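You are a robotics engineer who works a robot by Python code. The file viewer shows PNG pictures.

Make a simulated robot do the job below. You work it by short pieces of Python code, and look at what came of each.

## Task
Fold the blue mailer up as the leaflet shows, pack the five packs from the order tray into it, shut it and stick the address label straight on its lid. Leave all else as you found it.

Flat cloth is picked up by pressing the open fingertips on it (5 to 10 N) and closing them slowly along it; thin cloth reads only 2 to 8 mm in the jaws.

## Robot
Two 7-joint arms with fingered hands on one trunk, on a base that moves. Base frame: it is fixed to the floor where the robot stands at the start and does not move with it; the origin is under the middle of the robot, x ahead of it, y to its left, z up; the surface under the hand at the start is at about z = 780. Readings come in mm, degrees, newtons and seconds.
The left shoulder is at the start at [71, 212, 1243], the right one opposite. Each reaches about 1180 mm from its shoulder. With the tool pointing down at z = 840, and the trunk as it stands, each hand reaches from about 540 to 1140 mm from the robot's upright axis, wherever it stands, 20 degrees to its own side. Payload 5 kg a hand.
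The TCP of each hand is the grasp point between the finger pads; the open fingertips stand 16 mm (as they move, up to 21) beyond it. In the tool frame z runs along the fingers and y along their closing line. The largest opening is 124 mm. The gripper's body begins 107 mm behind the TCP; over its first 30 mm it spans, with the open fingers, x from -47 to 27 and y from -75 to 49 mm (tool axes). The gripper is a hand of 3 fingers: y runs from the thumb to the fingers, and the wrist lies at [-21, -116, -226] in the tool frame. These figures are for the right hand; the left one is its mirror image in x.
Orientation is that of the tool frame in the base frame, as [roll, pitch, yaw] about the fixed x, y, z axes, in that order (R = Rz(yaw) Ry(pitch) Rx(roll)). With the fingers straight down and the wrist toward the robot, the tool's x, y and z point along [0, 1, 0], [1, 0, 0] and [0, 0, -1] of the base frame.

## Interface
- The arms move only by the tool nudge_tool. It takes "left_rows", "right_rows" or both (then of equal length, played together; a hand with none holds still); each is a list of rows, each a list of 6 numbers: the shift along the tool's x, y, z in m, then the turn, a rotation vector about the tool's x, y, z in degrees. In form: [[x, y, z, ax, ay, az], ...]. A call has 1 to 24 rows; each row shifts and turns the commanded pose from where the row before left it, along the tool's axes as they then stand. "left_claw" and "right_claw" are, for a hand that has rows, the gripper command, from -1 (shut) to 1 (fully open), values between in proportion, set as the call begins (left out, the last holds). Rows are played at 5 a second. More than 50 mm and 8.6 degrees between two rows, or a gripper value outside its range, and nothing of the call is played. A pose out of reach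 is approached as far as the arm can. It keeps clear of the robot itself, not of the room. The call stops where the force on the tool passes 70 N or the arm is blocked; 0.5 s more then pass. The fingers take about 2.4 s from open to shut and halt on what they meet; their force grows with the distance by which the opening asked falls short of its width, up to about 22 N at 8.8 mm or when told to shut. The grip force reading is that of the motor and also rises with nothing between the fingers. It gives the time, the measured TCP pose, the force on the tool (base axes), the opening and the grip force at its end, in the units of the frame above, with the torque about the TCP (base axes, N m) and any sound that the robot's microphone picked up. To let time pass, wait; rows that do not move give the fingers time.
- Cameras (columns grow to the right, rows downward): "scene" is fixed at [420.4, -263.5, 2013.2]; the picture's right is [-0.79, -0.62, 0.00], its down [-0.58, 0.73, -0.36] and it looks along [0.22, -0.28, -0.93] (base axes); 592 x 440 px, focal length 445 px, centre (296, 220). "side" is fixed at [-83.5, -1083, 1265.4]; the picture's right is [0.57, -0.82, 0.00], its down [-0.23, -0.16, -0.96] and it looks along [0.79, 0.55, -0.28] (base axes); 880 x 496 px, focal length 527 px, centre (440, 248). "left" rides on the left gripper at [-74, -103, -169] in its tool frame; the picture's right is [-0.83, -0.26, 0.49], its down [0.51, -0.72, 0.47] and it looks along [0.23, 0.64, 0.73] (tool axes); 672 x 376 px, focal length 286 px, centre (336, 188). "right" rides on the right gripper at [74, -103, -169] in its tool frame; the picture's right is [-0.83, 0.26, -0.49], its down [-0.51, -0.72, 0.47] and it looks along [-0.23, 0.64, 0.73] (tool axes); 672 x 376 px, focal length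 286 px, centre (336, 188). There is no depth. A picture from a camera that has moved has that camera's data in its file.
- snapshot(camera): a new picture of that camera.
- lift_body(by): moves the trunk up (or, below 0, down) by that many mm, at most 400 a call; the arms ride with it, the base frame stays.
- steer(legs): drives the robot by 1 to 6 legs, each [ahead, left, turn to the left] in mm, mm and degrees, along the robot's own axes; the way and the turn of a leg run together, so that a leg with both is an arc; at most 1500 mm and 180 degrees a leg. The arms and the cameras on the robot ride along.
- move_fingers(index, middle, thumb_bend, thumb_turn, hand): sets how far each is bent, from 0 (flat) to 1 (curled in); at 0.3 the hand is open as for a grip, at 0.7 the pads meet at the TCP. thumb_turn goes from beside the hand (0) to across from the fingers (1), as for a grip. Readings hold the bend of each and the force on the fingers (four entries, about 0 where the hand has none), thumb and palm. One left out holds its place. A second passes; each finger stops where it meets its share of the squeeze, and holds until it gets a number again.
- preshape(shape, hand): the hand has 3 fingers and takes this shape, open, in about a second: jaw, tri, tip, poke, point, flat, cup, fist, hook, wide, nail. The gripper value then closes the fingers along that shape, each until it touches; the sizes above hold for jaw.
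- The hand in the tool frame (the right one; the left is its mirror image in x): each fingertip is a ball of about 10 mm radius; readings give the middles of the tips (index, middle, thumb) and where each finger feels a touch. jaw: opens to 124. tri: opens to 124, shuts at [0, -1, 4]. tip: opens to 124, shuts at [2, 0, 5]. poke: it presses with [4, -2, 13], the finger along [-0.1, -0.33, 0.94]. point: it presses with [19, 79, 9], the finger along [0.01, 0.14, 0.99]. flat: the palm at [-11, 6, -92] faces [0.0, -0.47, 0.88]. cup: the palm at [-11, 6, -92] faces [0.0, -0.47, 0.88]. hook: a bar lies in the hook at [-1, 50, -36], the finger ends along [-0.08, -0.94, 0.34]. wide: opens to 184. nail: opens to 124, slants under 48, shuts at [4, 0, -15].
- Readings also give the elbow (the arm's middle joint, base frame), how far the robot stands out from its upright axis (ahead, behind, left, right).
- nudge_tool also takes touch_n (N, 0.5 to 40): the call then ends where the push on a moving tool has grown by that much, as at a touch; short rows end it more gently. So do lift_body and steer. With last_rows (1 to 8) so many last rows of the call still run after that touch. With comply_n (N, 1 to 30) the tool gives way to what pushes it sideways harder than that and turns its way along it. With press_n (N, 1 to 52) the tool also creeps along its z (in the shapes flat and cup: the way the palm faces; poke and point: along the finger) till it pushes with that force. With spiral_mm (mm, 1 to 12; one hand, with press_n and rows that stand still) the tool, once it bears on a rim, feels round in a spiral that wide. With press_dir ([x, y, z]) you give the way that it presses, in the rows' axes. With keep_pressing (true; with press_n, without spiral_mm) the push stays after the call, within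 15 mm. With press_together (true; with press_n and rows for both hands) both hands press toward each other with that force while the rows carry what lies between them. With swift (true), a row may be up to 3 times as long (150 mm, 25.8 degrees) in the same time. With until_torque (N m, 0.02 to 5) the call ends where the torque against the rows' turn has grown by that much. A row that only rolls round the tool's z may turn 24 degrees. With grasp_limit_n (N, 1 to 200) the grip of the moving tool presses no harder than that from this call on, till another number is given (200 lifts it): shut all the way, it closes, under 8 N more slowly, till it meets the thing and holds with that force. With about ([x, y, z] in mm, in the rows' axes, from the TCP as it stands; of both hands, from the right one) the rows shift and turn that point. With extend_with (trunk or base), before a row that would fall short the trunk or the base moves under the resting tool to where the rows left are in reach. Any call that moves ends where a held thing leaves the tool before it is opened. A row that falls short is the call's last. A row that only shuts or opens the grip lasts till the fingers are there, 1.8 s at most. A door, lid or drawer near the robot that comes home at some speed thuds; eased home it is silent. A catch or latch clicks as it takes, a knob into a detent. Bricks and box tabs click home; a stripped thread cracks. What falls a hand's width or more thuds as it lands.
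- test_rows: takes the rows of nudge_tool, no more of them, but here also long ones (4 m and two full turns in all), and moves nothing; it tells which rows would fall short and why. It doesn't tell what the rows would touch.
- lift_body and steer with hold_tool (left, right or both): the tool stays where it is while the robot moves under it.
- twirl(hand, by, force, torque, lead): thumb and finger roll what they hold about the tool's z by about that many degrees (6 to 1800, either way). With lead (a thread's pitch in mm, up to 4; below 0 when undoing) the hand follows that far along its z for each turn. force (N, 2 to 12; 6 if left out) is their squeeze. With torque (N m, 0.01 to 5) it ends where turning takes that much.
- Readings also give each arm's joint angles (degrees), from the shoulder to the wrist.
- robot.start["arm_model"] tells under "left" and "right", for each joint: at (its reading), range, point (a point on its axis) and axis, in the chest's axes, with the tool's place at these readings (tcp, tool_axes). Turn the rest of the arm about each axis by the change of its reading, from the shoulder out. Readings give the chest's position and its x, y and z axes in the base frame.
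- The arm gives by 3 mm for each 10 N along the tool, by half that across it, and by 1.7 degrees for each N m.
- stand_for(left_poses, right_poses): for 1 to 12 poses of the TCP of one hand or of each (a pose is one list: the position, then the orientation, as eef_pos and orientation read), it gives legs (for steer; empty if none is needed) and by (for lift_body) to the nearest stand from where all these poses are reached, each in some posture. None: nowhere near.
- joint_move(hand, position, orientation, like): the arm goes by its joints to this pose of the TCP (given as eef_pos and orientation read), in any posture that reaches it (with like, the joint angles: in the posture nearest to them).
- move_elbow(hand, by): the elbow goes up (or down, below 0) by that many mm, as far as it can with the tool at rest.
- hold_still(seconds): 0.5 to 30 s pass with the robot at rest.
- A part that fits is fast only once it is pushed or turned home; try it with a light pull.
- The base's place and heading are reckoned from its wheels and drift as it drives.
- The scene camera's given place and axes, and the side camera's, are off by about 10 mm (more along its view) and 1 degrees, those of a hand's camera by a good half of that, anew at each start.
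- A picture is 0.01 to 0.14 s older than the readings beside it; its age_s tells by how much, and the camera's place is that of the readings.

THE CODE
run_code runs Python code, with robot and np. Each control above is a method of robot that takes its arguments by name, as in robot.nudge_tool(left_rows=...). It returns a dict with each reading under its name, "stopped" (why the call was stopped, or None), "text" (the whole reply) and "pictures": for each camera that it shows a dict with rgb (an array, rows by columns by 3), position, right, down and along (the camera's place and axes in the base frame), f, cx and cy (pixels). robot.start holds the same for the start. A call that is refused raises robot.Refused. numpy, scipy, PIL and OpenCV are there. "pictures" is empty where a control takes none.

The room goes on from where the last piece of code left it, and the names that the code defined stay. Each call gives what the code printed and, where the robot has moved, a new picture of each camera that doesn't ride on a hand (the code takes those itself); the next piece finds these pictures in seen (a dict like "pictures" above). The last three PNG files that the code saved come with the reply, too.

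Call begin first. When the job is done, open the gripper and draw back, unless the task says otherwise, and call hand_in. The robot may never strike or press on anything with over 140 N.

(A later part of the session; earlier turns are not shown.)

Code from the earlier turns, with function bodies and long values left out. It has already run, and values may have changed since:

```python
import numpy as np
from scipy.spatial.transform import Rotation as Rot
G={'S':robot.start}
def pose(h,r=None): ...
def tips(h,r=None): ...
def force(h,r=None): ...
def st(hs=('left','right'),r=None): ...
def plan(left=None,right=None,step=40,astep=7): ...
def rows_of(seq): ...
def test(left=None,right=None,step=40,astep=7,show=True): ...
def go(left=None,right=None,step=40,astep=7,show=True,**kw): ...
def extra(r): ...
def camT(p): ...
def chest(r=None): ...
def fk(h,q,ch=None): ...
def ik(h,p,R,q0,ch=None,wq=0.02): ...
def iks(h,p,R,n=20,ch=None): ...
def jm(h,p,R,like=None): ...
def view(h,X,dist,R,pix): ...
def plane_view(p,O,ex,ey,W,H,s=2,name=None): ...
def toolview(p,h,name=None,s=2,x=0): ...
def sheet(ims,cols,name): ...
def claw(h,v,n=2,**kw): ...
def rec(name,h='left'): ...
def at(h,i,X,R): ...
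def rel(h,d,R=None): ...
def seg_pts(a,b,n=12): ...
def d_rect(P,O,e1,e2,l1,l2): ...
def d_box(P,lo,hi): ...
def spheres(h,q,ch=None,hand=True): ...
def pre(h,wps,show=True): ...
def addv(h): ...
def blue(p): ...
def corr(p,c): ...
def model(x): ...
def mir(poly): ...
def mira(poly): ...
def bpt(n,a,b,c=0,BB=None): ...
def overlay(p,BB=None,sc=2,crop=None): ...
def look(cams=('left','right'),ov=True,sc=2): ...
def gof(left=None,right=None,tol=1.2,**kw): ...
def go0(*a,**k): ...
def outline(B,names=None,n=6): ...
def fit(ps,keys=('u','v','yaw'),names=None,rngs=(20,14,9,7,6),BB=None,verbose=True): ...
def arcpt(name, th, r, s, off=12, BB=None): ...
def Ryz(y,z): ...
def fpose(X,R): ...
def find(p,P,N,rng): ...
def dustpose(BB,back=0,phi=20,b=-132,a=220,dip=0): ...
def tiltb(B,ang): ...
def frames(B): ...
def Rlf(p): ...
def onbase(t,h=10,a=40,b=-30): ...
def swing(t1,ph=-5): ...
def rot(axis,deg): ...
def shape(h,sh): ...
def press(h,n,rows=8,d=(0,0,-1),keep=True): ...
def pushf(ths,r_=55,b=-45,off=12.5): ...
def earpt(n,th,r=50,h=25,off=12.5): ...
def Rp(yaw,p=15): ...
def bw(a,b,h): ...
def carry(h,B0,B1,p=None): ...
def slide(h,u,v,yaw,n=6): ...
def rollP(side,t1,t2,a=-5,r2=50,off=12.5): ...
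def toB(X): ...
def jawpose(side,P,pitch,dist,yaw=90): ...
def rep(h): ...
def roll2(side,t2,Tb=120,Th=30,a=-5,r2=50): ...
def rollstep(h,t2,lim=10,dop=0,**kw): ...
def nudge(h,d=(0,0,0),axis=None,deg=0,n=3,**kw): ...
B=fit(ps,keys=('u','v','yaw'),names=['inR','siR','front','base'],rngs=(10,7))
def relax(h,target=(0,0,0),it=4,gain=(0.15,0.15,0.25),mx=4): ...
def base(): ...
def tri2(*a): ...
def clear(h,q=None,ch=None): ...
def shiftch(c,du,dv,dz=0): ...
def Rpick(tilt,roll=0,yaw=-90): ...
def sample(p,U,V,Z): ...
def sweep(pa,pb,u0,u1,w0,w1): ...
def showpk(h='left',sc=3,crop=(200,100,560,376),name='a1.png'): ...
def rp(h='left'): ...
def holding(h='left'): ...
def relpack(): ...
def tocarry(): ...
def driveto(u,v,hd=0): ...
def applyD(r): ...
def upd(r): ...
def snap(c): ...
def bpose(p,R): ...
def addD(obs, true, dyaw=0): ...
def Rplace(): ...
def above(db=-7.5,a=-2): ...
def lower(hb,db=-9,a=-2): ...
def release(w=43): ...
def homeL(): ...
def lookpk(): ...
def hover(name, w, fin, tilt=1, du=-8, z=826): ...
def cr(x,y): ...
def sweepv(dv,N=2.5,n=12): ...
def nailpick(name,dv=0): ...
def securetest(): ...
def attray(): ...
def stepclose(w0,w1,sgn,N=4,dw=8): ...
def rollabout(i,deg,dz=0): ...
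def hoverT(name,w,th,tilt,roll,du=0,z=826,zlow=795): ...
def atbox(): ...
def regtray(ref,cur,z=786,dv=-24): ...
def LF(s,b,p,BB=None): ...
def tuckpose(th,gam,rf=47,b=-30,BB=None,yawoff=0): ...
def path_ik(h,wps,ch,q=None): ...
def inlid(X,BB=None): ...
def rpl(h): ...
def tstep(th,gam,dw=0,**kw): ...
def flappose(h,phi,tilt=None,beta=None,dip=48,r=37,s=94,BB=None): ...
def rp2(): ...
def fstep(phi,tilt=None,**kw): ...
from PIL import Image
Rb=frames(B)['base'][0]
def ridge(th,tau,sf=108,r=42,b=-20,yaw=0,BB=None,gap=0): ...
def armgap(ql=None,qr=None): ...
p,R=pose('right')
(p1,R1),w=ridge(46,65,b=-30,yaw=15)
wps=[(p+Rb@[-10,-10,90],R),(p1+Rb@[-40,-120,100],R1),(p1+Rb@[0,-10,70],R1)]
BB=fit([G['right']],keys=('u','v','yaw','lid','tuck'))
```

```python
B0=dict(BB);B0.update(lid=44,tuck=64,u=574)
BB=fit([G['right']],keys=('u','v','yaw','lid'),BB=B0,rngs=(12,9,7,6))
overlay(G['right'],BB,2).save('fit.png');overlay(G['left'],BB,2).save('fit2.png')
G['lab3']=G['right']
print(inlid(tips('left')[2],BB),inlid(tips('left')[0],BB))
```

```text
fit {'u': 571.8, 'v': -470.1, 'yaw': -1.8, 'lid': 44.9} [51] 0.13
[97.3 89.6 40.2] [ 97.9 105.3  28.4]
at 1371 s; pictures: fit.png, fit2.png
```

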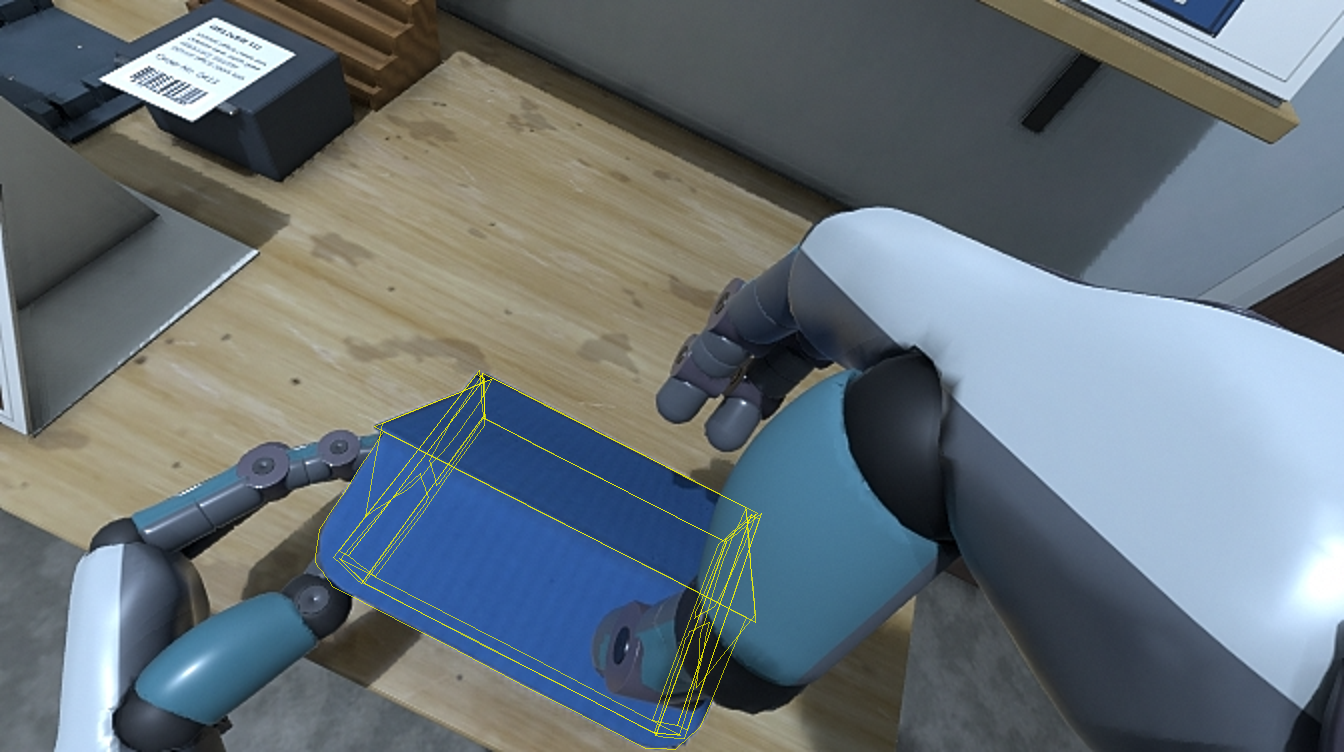

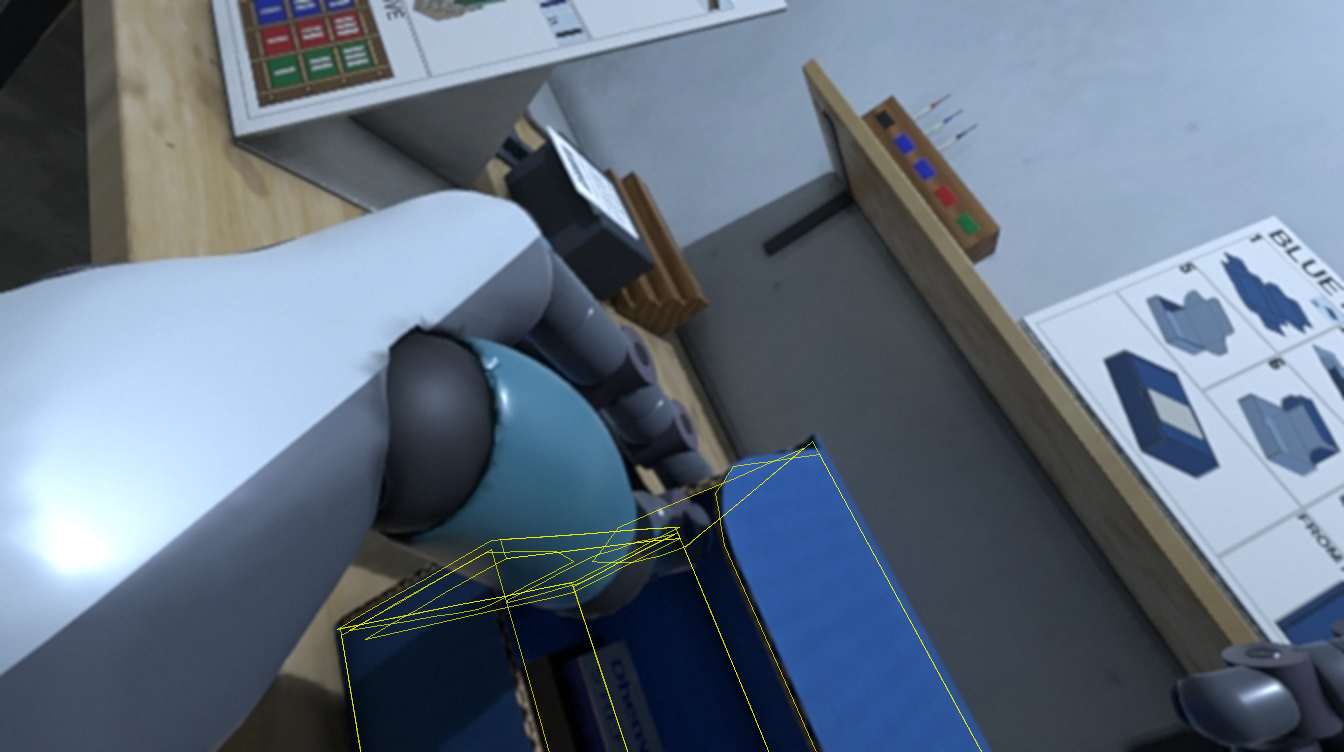

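```python
B.update(BB);Rb=frames(B)['base'][0]
(p1,R1),w=ridge(45,64,b=-15,yaw=0,gap=1.5);print(w)
go(right=[(p1+[0,0,20],R1)],step=15,astep=5,show=False,right_claw=-1+(w+2)/62)
go(right=[(p1,R1)],step=3,show=False,touch_n=3);rp2();print(G['S']['right_width'],armgap())
claw('left',-1+30/62,3);rp2()
p,R=pose('left')
go(left=[(p+Rb@[-42,-2,0],R)],step=5,show=False);rp2()
go(left=[(p+Rb@[-80,50,5],R),(p+Rb@[-100,100,25],R)],step=10,show=False);rp2()
look()
```

```text
51.99362238089236
   l I [ 97.9 105.4  28.4] M [ 81.7 107.7  45.7] T [97.3 89.7 40.1] F [0.5 0.6 1.7] ff [8.8, 3.5, 12.2] w 0.1
   r I [108.1  -3.8 -11.7] M [108.3 -28.2 -11.6] T [168.2 -13.7  33.2] F [-0.1 -0.3 -0.6] ff [0.1, 0.0, 0.1] w 53.7
53.7 (134, (np.int64(16), np.int64(16)))
   l I [ 93.  122.   25.8] M [ 76.3 122.   43.4] T [99.7 73.6 43.5] F [-1.   0.8  0.1] ff [0.0, 0.0, 0.0] w 29.3
   r I [108.4  -4.  -12.5] M [108.4 -27.7 -12.8] T [168.2 -13.9  32.8] F [ 0.4 -0.6  2. ] ff [0.1, 1.9, 0.1] w 54.3
   l I [122.3 120.   56. ] M [105.6 120.   73.6] T [129.   71.6  73.7] F [-0.5  1.1 -0.5] ff [0.0, 0.0, 0.0] w 29.3
   r I [108.   -3.5 -12.9] M [107.1 -28.  -13.8] T [167.9 -13.5  32.2] F [ 1.4 -0.2  1.8] ff [0.0, 1.8, 0.1] w 54.1
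   l I [180.2 221.6  81.8] M [163.6 221.6  99.4] T [186.9 173.2  99.4] F [-0.6  0.1  0.2] ff [0.0, 0.0, 0.1] w 29.3
   r I [106.9  -4.  -12.1] M [107.1 -27.5 -12.9] T [166.9 -14.   33. ] F [-0.1  0.6  0.4] ff [0.0, 0.4, 0.1] w 55.0
at 1383 s; pictures: scene, side, left.png, right.png
```

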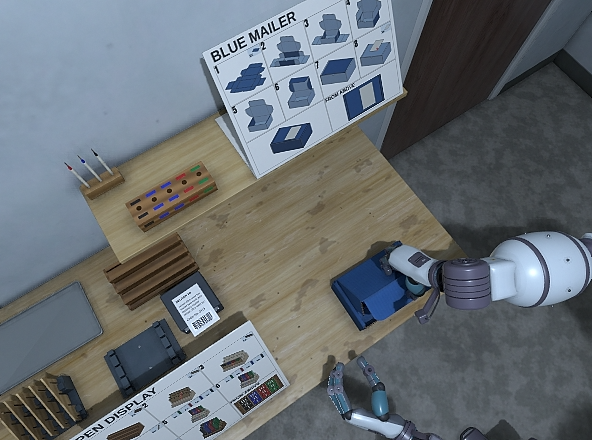

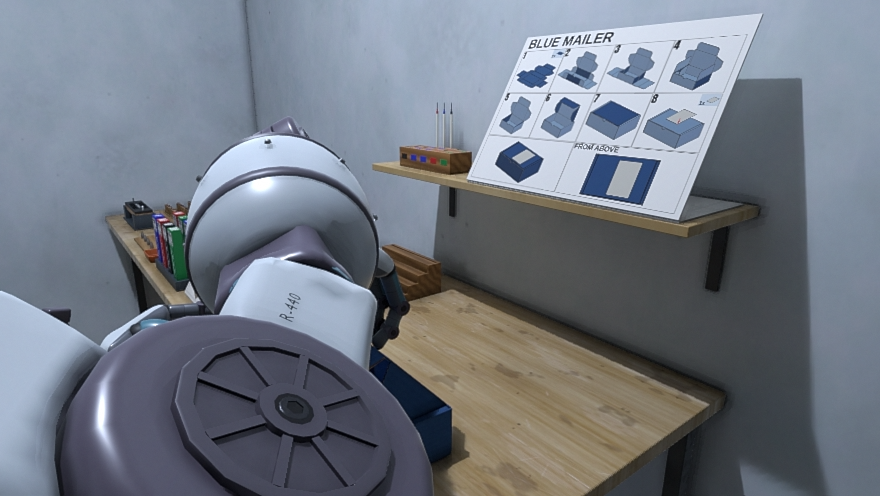

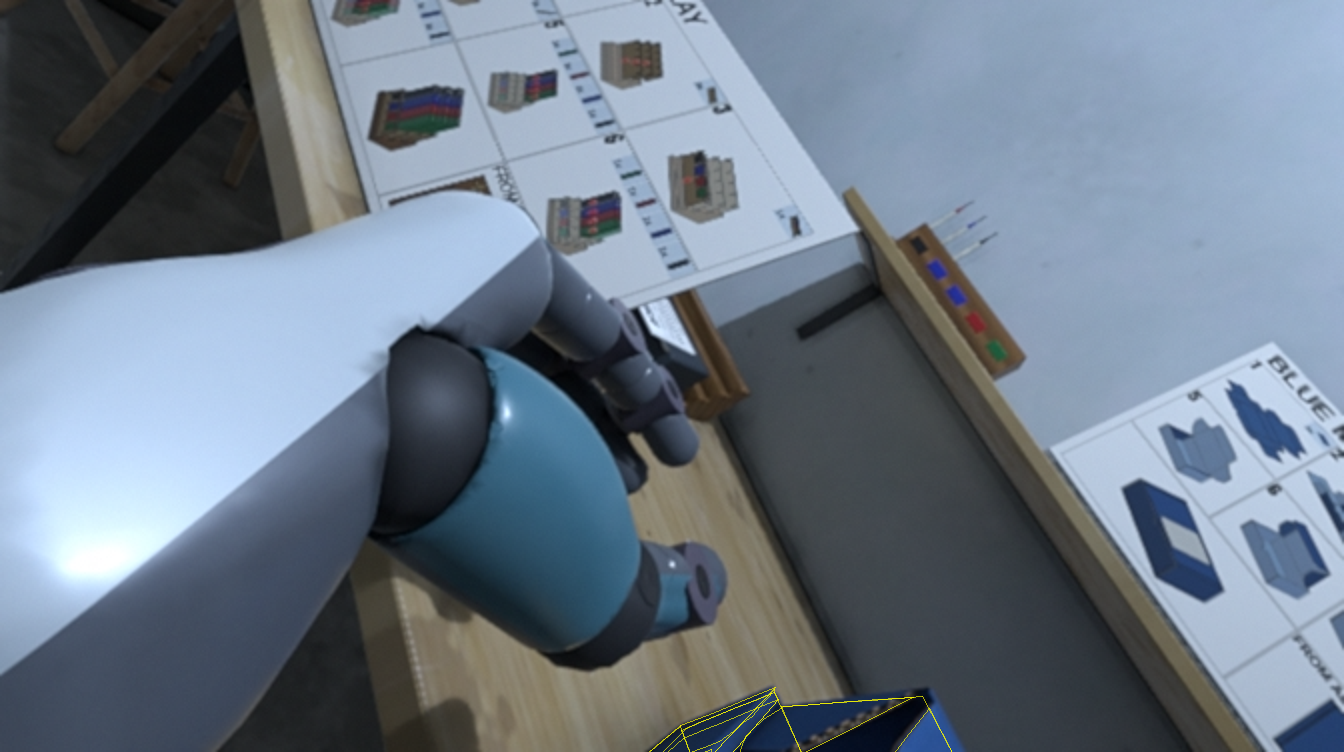

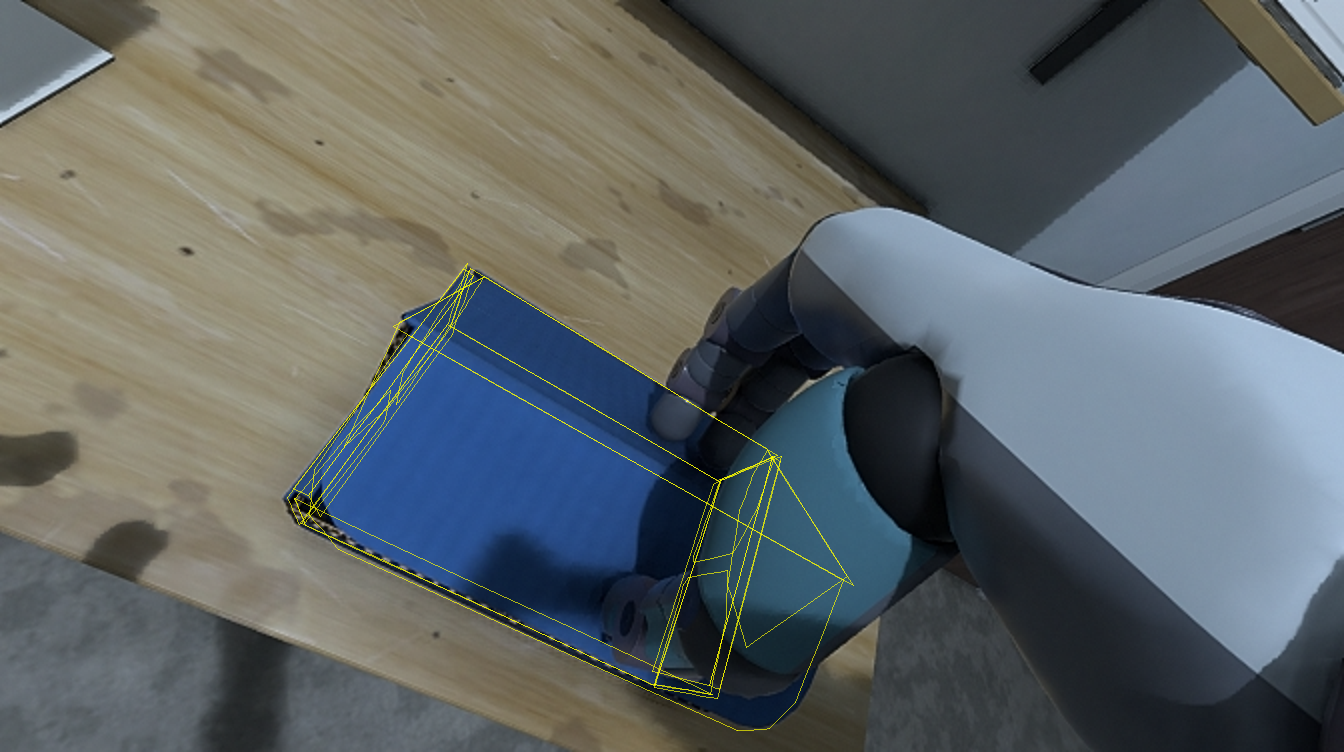

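```python
BB=fit([G['right']],keys=('u','v','yaw','lid'),BB=dict(B,lid=43),rngs=(9,7,6))
B.update(BB);Rb=frames(B)['base'][0]
qr=[ik('right',*ridge(th,tau,b=-15)[0],np.array(G['S']['right_joint angles']))[0] for th,tau in((45,65),(52,80),(58,95),(61,107),(68,100))]
def stopR(back,side,yaw):
    z=np.array([-np.tan(np.radians(back)),-np.tan(np.radians(side)),-1.]);y=np.array([np.sin(np.radians(yaw)),-np.cos(np.radians(yaw)),0])
    z/=np.linalg.norm(z);y=y-z*(y@z);y/=np.linalg.norm(y);return Rb@np.array([np.cross(y,z),y,z]).T
for back,side,yaw in((8,10,0),(8,20,0),(8,10,15),(8,20,15),(5,25,20),(8,0,10)):
    R=stopR(back,side,yaw);p=bw(69+1.5+10+1,-12,55)-R@[-8,10,5]
    q,e=ik('left',p,R,np.array([50,20,-40,80,20,-80,90.]))
    print(back,side,yaw,q.round(),round(e,1),clear('left',q),[armgap(q,x)[0] for x in qr],[toB(p+R@np.array(x)).round() for x in([0,-11,4],[0,-30,-20],[0,-50,-60])])
```

```text
fit {'u': 570.3, 'v': -470.7, 'yaw': -3.3, 'lid': 43.1} [83] 0.7
8 10 0 [ 76.  -3. -16.  16.  60. -87. -93.] 0.2 {'pen': 132, 'shelf': 107, 'leaf': 124, 'table': 130, 'gel': 872, 'up': 565, 'div': 601, 'wall': 312} [-11, 17, 65, 83, 95] [array([89.,  9., 51.]), array([92., 32., 71.]), array([ 97.,  58., 107.])]
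8 20 0 [  77.   -2.   -8.    9.   62.  -87. -100.] 5.3 {'pen': 108, 'shelf': 124, 'leaf': 145, 'table': 125, 'gel': 839, 'up': 540, 'div': 563, 'wall': 320} [10, 30, 72, 96, 106] [array([89.,  8., 48.]), array([91., 34., 64.]), array([95., 66., 94.])]
8 10 15 [ 65.   3. -24.  40.  66. -82. -69.] 0.0 {'pen': 125, 'shelf': 138, 'leaf': 154, 'table': 130, 'gel': 877, 'up': 536, 'div': 583, 'wall': 344} [18, 15, 38, 64, 82] [array([83., 10., 52.]), array([81., 32., 73.]), array([ 81.,  58., 109.])]
8 20 15 [ 64.   3. -16.  36.  70. -82. -74.] 0.0 {'pen': 99, 'shelf': 150, 'leaf': 170, 'table': 123, 'gel': 842, 'up': 516, 'div': 558, 'wall': 348} [42, 29, 42, 63, 78] [array([83.,  9., 48.]), array([80., 35., 65.]), array([79., 66., 97.])]
5 25 20 [ 59.   4. -14.  43.  72. -79. -70.] 0.0 {'pen': 82, 'shelf': 177, 'leaf': 199, 'table': 119, 'gel': 833, 'up': 500, 'div': 541, 'wall': 371} [64, 44, 40, 52, 64] [array([81.,  9., 46.]), array([75., 35., 61.]), array([70., 69., 90.])]
8 0 10 [ 69.   2. -30.  38.  61. -84. -70.] 0.0 {'pen': 152, 'shelf': 122, 'leaf': 135, 'table': 134, 'gel': 914, 'up': 568, 'div': 611, 'wall': 332} [-11, -1, 40, 67, 78] [array([86., 10., 55.]), array([86., 29., 80.]), array([ 88.,  48., 120.])]
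at 1383 s; pictures: none, as the robot has not moved
```

```python
RL=stopR(8,20,13);pL=bw(69+1.5+10+1,-20,55)-RL@[-8,10,5]
p,R=pose('left');print(toB(p))
Rm=Rot.from_matrix(R);from scipy.spatial.transform import Slerp
Sl=Slerp([0,1],Rot.from_matrix([R,RL]))
wps=[(bw(-130,190,220),Sl(0.15).as_matrix()),(bw(0,170,220),Sl(0.55).as_matrix()),(bw(105,110,170),Sl(0.9).as_matrix()),(pL+Rb@[22,30,45],RL),(pL+Rb@[14,0,0],RL)]
pre('left',wps)
seq=plan(left=wps,step=40,astep=10)['left'];q=np.array(G['S']['left_joint angles'])
for pp,RR in seq[1:]:
    q,e=ik('left',pp,RR,q);print(toB(pp).round(),q.round(),round(e,1),armgap(q)[0],clear('left',q)['pen'],toB(pp+RR@[0,62,-45]).round())
r=test(left=wps)
```

```text
[-131.5  196.6  134.9]
pre left {'pen': -33, 'shelf': 112, 'leaf': 130, 'table': 123, 'gel': 728, 'up': 331, 'div': 406, 'wall': 320} ikerr 0.0 q [ 74.   7. -52.  25. -75.  73. 100.]
[-131.  194.  163.] [ -1.  19. -13. 116. -60. -29. 158.] 0.0 206 192 [-149.  269.  169.]
[-130.  192.  192.] [  1.  25. -14. 119. -56. -27. 155.] 0.0 205 200 [-142.  267.  203.]
[-130.  190.  220.] [  2.  32. -15. 121. -51. -25. 153.] 0.0 192 208 [-134.  264.  238.]
[-108.  187.  220.] [  6.  36. -17. 117. -52. -17. 153.] 0.0 184 184 [-104.  259.  245.]
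[-87. 183. 220.] [ 11.  39. -18. 112. -53.  -9. 153.] 0.0 177 160 [-74. 251. 253.]
[-65. 180. 220.] [ 16.  41. -19. 108. -54.   1. 151.] 0.0 173 138 [-44. 242. 260.]
[-43. 177. 220.] [ 22.  41. -21. 102. -55.  11. 149.] 0.0 171 117 [-16. 231. 267.]
[-22. 173. 220.] [ 29.  41. -23.  97. -56.  21. 147.] 0.0 171 97 [ 11. 218. 273.]
[ -0. 170. 220.] [ 36.  41. -26.  90. -57.  30. 143.] 0.0 174 82 [ 36. 205. 278.]
[ 17. 160. 212.] [ 41.  39. -29.  84. -58.  38. 140.] 0.0 174 70 [ 56. 185. 273.]
[ 35. 150. 203.] [ 47.  37. -32.  78. -60.  46. 136.] 0.0 172 42 [ 74. 165. 267.]
[ 52. 140. 195.] [ 53.  34. -35.  71. -62.  53. 132.] 0.0 172 18 [ 92. 144. 261.]
[ 70. 130. 187.] [ 59.  31. -38.  63. -64.  60. 127.] 0.0 171 -7 [108. 124. 253.]
[ 88. 120. 178.] [ 65.  27. -41.  55. -66.  67. 122.] 0.0 165 -33 [123. 104. 244.]
[105. 110. 170.] [ 71.  22. -45.  45. -69.  73. 115.] 0.0 158 -17 [137.  84. 235.]
[106.  81. 147.] [ 72.  19. -47.  41. -71.  74. 112.] 0.0 127 7 [135.  49. 210.]
[108.  52. 123.] [ 73.  15. -49.  36. -73.  75. 108.] 0.0 95 42 [134.  15. 185.]
[109.  23. 100.] [ 75.  10. -51.  30. -75.  76. 104.] 0.0 62 79 [132. -19. 160.]
[105.   8.  78.] [ 74.   9. -51.  28. -75.  74. 102.] 0.0 52 88 [128. -34. 138.]
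[101.  -7.  55.] [ 74.   7. -52.  25. -75.  73. 100.] 0.0 42 98 [124. -49. 115.]
every row is in reach
left fingertips at the last pose, as now bent (base frame): [[465.0, -722.0, 842.0], [488.0, -726.0, 837.0], [478.0, -675.0, 827.0]]
at 1383 s; pictures: scene, side
```

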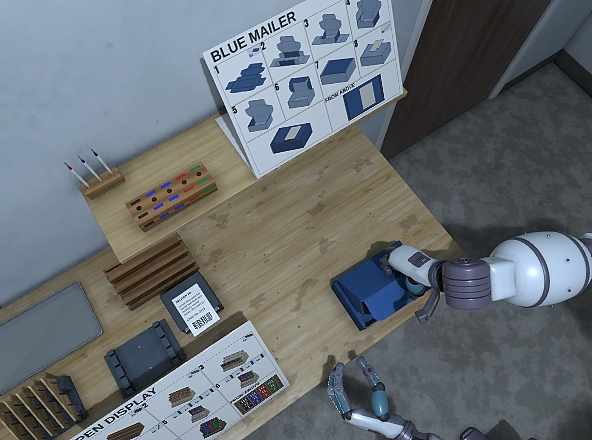

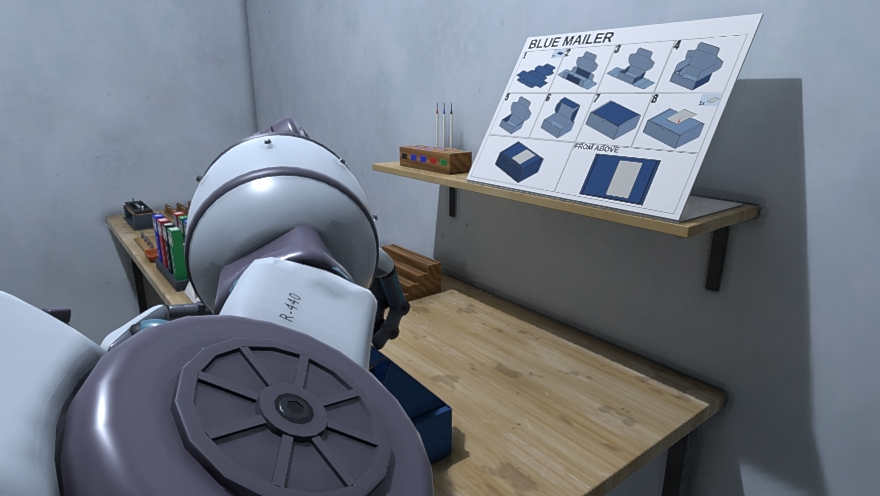

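```python
wps=[(bw(-130,170,220),Sl(0.15).as_matrix()),(bw(-10,120,230),Sl(0.45).as_matrix()),(bw(85,60,200),Sl(0.7).as_matrix()),(bw(112,15,130),Sl(0.9).as_matrix()),(pL+Rb@[16,0,12],RL)]
m,e=pre('left',wps)
seq=plan(left=wps,step=40,astep=10)['left'];q=np.array(G['S']['left_joint angles']);gaps=[]
for pp,RR in seq[1:]:
    q,e=ik('left',pp,RR,q);gaps.append((armgap(q)[0],clear('left',q)['pen']))
print(gaps)
if m['pen']>45:
    for i,w_ in enumerate(wps[:3]):
        go(left=[w_],step=20,astep=5,show=False,**({'left_claw':-1} if i==0 else {}));c=clear('left');print(c['pen'],armgap(),G['S']['left_joint angles'])
        if c['pen']<35: break
    look()
```

```text
pre left {'pen': 16, 'shelf': 128, 'leaf': 146, 'table': 135, 'gel': 794, 'up': 372, 'div': 474, 'wall': 328} ikerr 0.0 q [ 75.   8. -58.  27. -69.  72. 101.]
[(204, 195), (196, 206), (177, 216), (160, 195), (146, 176), (134, 159), (126, 144), (120, 133), (108, 114), (100, 81), (98, 49), (101, 24), (111, 16), (106, 28), (92, 56), (69, 80), (44, 97)]
at 1383 s; pictures: none, as the robot has not moved
```

```python
def evalpath(h,wps):
    seq=plan(**{h:wps},step=40,astep=10)[h];q=np.array(G['S'][h+'_joint angles']);g=999;pen=999;em=0
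    for pp,RR in seq[1:]:
        q,e=ik(h,pp,RR,q);g=min(g,armgap(q)[0]);pen=min(pen,clear(h,q)['pen']);em=max(em,e)
    return g,pen,round(em,1),q.round()
res=[]
for t1,t2,t3 in((0.15,0.45,0.7),(0.1,0.3,0.5),(0.5,0.9,1),(0.3,0.7,0.95)):
  for h2,b2,h3,b3 in((200,120,160,50),(200,100,150,20),(260,100,230,40),(170,150,130,70)):
    wps=[(bw(-130,170,210),Sl(t1).as_matrix()),(bw(-10,b2,h2),Sl(t2).as_matrix()),(bw(85,b3,h3),Sl(t3).as_matrix()),(bw(112,5,110),Sl(max(t3,0.85)).as_matrix()),(pL+Rb@[16,0,12],RL)]
    print((t1,t2,t3),(h2,b2,h3,b3),evalpath('left',wps))
```

```text
(0.15, 0.45, 0.7) (200, 120, 160, 50) (43, 17, np.float64(0.0), array([ 74.,   8., -54.,  27., -73.,  73., 102.]))
(0.15, 0.45, 0.7) (200, 100, 150, 20) (43, 38, np.float64(0.0), array([ 74.,   8., -55.,  27., -72.,  73., 101.]))
(0.15, 0.45, 0.7) (260, 100, 230, 40) (45, 34, np.float64(0.0), array([ 76.,   9., -64.,  27., -63.,  71., 101.]))
(0.15, 0.45, 0.7) (170, 150, 130, 70) (42, -8, np.float64(0.0), array([ 73.,   7., -49.,  27., -78.,  74., 102.]))
(0.1, 0.3, 0.5) (200, 120, 160, 50) (43, 30, np.float64(0.0), array([ 74.,   8., -55.,  27., -72.,  73., 101.]))
(0.1, 0.3, 0.5) (200, 100, 150, 20) (43, 41, np.float64(0.0), array([ 74.,   8., -56.,  27., -71.,  72., 101.]))
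(0.1, 0.3, 0.5) (260, 100, 230, 40) (39, 37, np.float64(0.0), array([ 77.,   9., -68.,  27., -59.,  70., 100.]))
(0.1, 0.3, 0.5) (170, 150, 130, 70) (42, 18, np.float64(0.0), array([ 73.,   7., -49.,  27., -78.,  74., 102.]))
(0.5, 0.9, 1) (200, 120, 160, 50) (40, 26, np.float64(0.0), array([ 72.,   6., -43.,  27., -84.,  76., 102.]))
(0.5, 0.9, 1) (200, 100, 150, 20) (40, 40, np.float64(0.0), array([ 72.,   6., -43.,  27., -84.,  76., 102.]))
(0.5, 0.9, 1) (260, 100, 230, 40) (40, 84, np.float64(0.0), array([ 72.,   6., -43.,  27., -84.,  75., 102.]))
(0.5, 0.9, 1) (170, 150, 130, 70) (40, -9, np.float64(0.0), array([ 72.,   6., -42.,  27., -85.,  76., 102.]))
(0.3, 0.7, 0.95) (200, 120, 160, 50) (41, 11, np.float64(0.0), array([ 73.,   7., -48.,  27., -79.,  74., 102.]))
(0.3, 0.7, 0.95) (200, 100, 150, 20) (42, 30, np.float64(0.0), array([ 73.,   7., -48.,  27., -78.,  74., 102.]))
(0.3, 0.7, 0.95) (260, 100, 230, 40) (42, 60, np.float64(0.0), array([ 73.,   7., -50.,  27., -76.,  74., 102.]))
(0.3, 0.7, 0.95) (170, 150, 130, 70) (41, -17, np.float64(0.0), array([ 73.,   7., -46.,  27., -80.,  75., 102.]))
at 1383 s; pictures: none, as the robot has not moved
```

```python
wps=[(bw(-130,170,210),Sl(0.5).as_matrix()),(bw(-10,108,265),Sl(0.9).as_matrix()),(bw(95,48,240),RL),(bw(115,5,110),RL),(pL+Rb@[16,0,8],RL)]
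print(evalpath('left',wps))
for i,w_ in enumerate(wps):
    go(left=[w_],step=20,astep=5,show=False,**({'left_claw':-1} if i==0 else {}));c=clear('left');print(c['pen'],armgap(),G['S']['left_joint angles'],force('left').round(1))
    if c['pen']<40 or armgap()[0]<20: break
look();rp2()
```

```text
(39, 87, np.float64(0.0), array([ 72.,   6., -43.,  26., -84.,  75., 101.]))
176 (171, (np.int64(18), np.int64(16))) [12.2, 43.1, -12.5, 109.1, -59.4, 22.5, 146.9] [-1.   1.4  0. ]
98 (99, (np.int64(18), np.int64(16))) [60.8, 36.5, -39.3, 81.1, -71.6, 68.9, 136.3] [0.5 0.6 0.5]
109 (109, (np.int64(10), np.int64(16))) [76.2, 19.4, -47.9, 51.5, -76.6, 79.4, 120.4] [ 0.3 -0.9  0.1]
94 (47, (np.int64(10), np.int64(16))) [75.3, 8.7, -49.9, 30.1, -77.1, 75.6, 105.2] [0.3 0.  0.1]
98 (42, (np.int64(10), np.int64(16))) [73.4, 6.8, -50.1, 26.3, -76.8, 73.9, 101.0] [-0.7 -0.   0.3]
   l I [-23.6 -13.9 -12.1] M [-42.3  -4.6 -26.3] T [-29.8   0.1 -14.7] F [ 0.  -0.3 -0.3] ff [0.0, 0.0, 0.1] w 0.0
   r I [106.7  -2.1 -10.8] M [105.5 -26.6 -11.9] T [165.1 -14.1  35.8] F [0.9 0.7 1.6] ff [0.1, 1.0, 0.0] w 54.7
at 1395 s; pictures: scene, side, left.png, right.png
```

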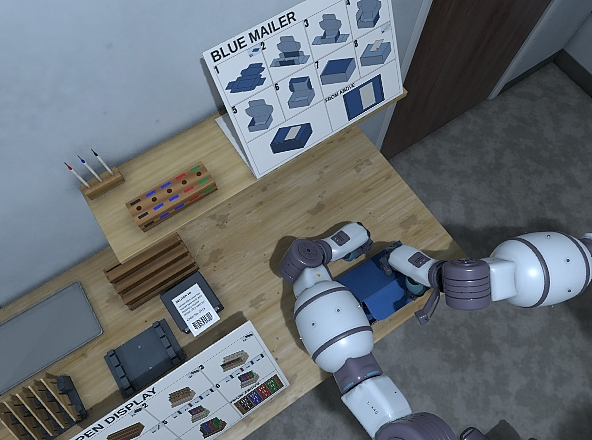

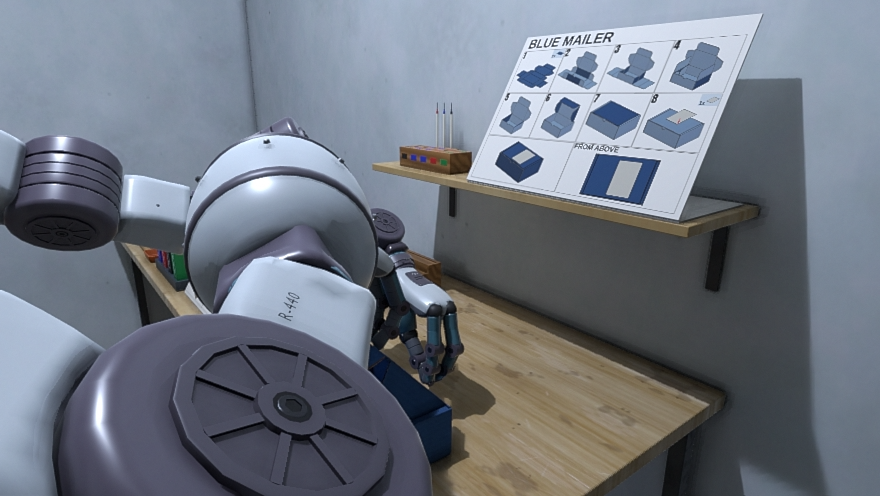

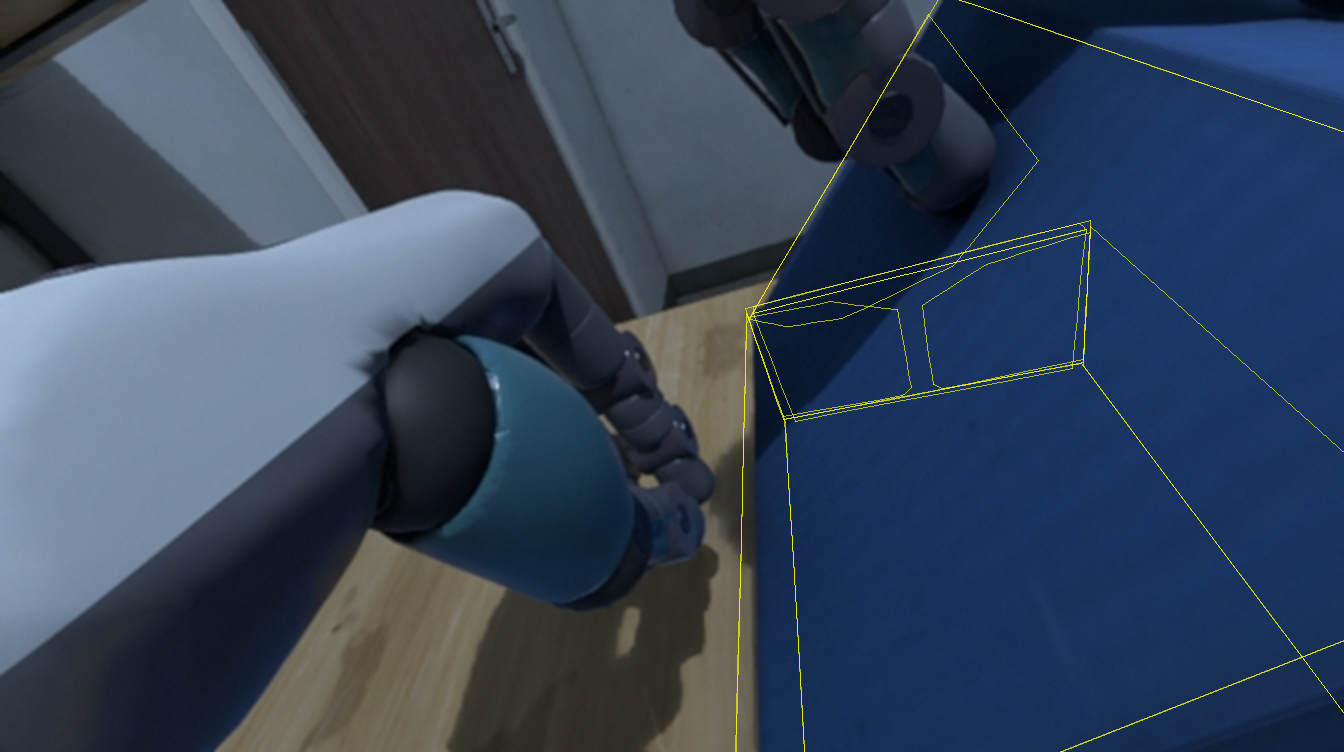

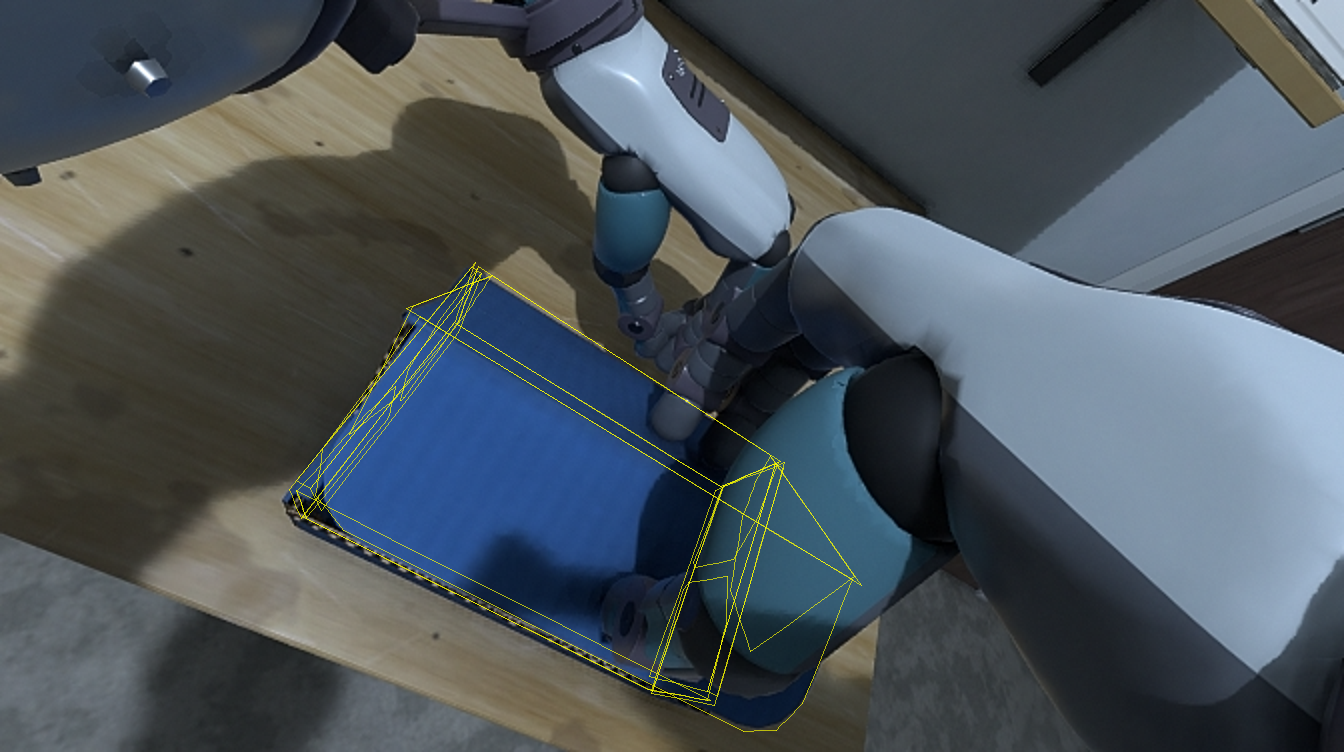

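```python
B.update(u=570.3,v=-469.5,yaw=-2.4,lid=43.3);Rb=frames(B)['base'][0]
RL=stopR(8,20,13);pL=bw(69+1.5+10,-20,55)-RL@[-8,10,5]
go(left=[(pL,RL)],step=3,show=False,touch_n=1.5)
def rb():
    r=upd(robot.hold_still(seconds=0.5));Rb=frames(B)['base'][0]
    for h in('left','right'):
        t=tips(h);print('  ',h[0],'I',toB(t[0]),'M',toB(t[1]),'T',toB(t[2]),'F',(Rb.T@force(h)).round(1),'ff',[r[h+'_finger forces'][i] for i in (0,1,4)],'w',r[h+'_width'])
    extra(r)
rb()
def rstep(th,tau,**kw):
    (p,R),w=ridge(th,tau,b=-10,**kw)
    go(right=[(p,R)],step=2.5,astep=2.5,show=False,right_claw=-1+w/62);print(th,tau,round(w,1),armgap());B['lid']=th;B['tuck']=tau;rb()
rstep(47,70)
rstep(51,80)
look()
```

```text
l I [ 77.3 -17.6  55.1] M [100.4  -8.2  50.8] T [83.4 -3.6 52.2] F [-0.2  0.8 -0.5] ff [0.1, 0.1, 0.0] w 0.0
   r I [  5.7  -3.5 156.3] M [  4.3 -27.6 156.1] T [-68.3 -14.2 167.6] F [1.5 0.7 1.4] ff [0.1, 1.5, 0.0] w 54.0
47 70 49.5 (47, (np.int64(10), np.int64(16)))
   l I [ 77.4 -17.6  55.3] M [100.5  -8.2  51. ] T [83.5 -3.6 52.4] F [ 0.2 -0.   0.3] ff [0.1, 0.0, 0.0] w 0.0
   r I [ -3.7   1.3 152.3] M [ -3.6 -23.5 152.7] T [-70.1  -7.4 154.9] F [ 0.2 -0.7  0. ] ff [0.1, 0.4, 0.0] w 47.0
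51 80 47.6 (48, (np.int64(9), np.int64(16)))
   l I [ 77.2 -17.6  55.4] M [100.3  -8.2  51.1] T [83.2 -3.5 52.5] F [0.9 0.  0.1] ff [0.0, 0.1, 0.0] w 0.0
   r I [ -7.    0.2 146.5] M [ -6.5 -24.9 146.6] T [-74.8  -8.5 138.8] F [-0.6 -0.7  1.5] ff [0.0, 0.0, 1.3] w 48.6
at 1401 s; pictures: scene, side, left.png, right.png
```

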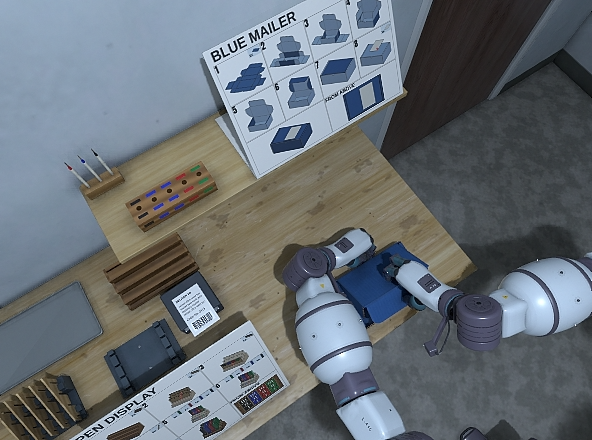

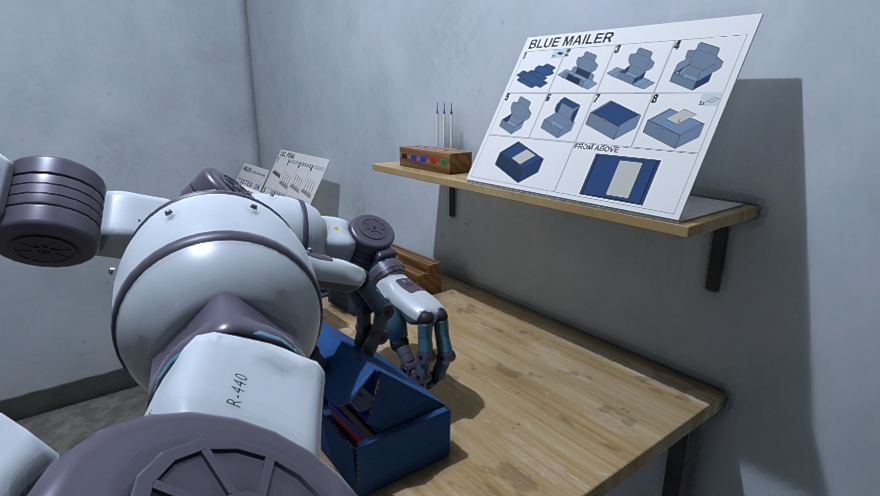

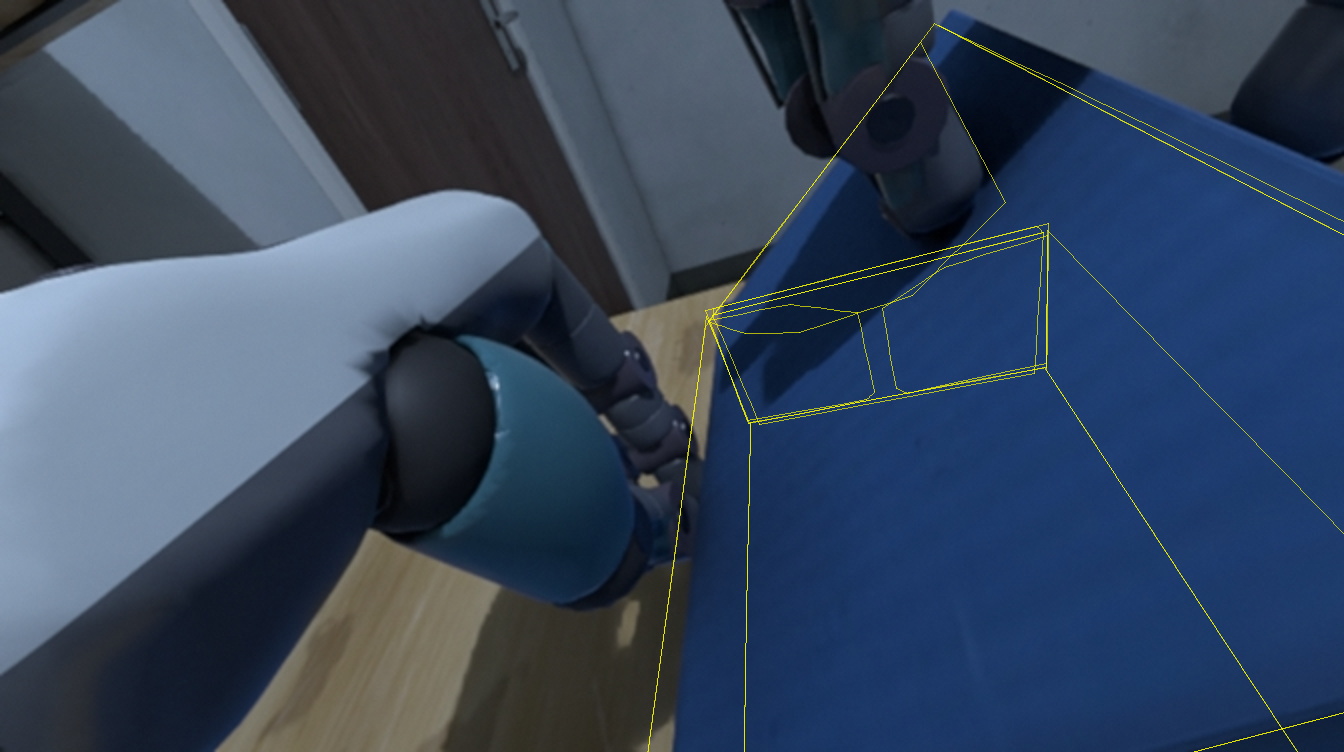

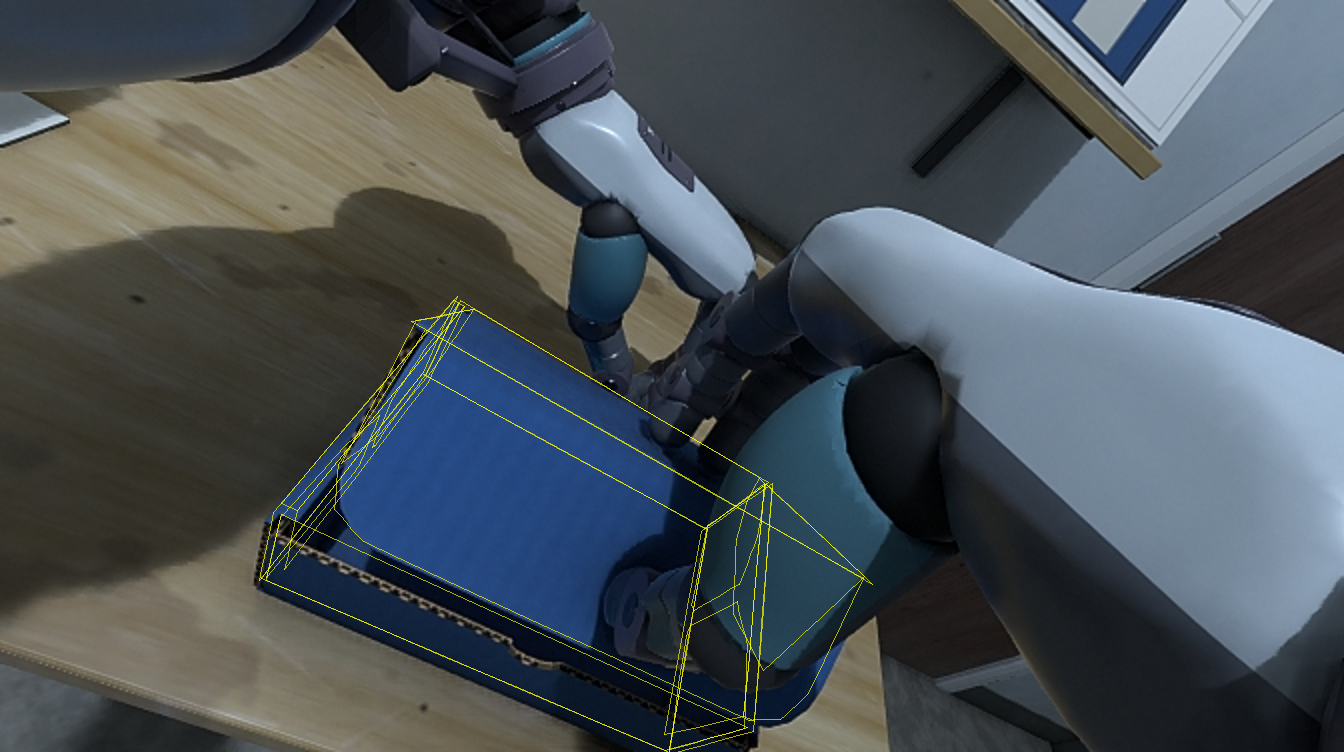

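```python
B['front']=86
rstep(55,92)
rstep(58,100)
look()
p=snap('side');Image.fromarray(p['rgb'][300:496,280:500]).resize((1100,980),Image.LANCZOS).save('side.png')
```

```text
55 92 44.7 (59, (np.int64(9), np.int64(16)))
   l I [ 77.1 -18.   55.3] M [100.3  -8.6  51. ] T [83.2 -4.  52.4] F [ 1.3 -0.   0.4] ff [0.1, 0.0, 0.0] w 0.0
   r I [-13.4   1.4 143.7] M [-11.6 -24.3 143. ] T [-71.1  -7.6 122.2] F [-0.7  0.2  2. ] ff [0.2, 0.3, 2.4] w 42.4
58 100 42.4 (76, (np.int64(9), np.int64(16)))
   l I [ 78.8 -18.4  55.7] M [100.  -10.2  50.7] T [84.1 -3.4 51. ] F [ 1.3 -0.1  0.2] ff [0.1, 0.1, 0.5] w 0.0
   r I [-18.5   0.4 137. ] M [-17.1 -24.4 136. ] T [-72.   -8.6 107.7] F [-1.8  0.2  2.3] ff [0.1, 0.0, 2.7] w 42.1
at 1405 s; pictures: scene, side, left.png, right.png, side.png
```

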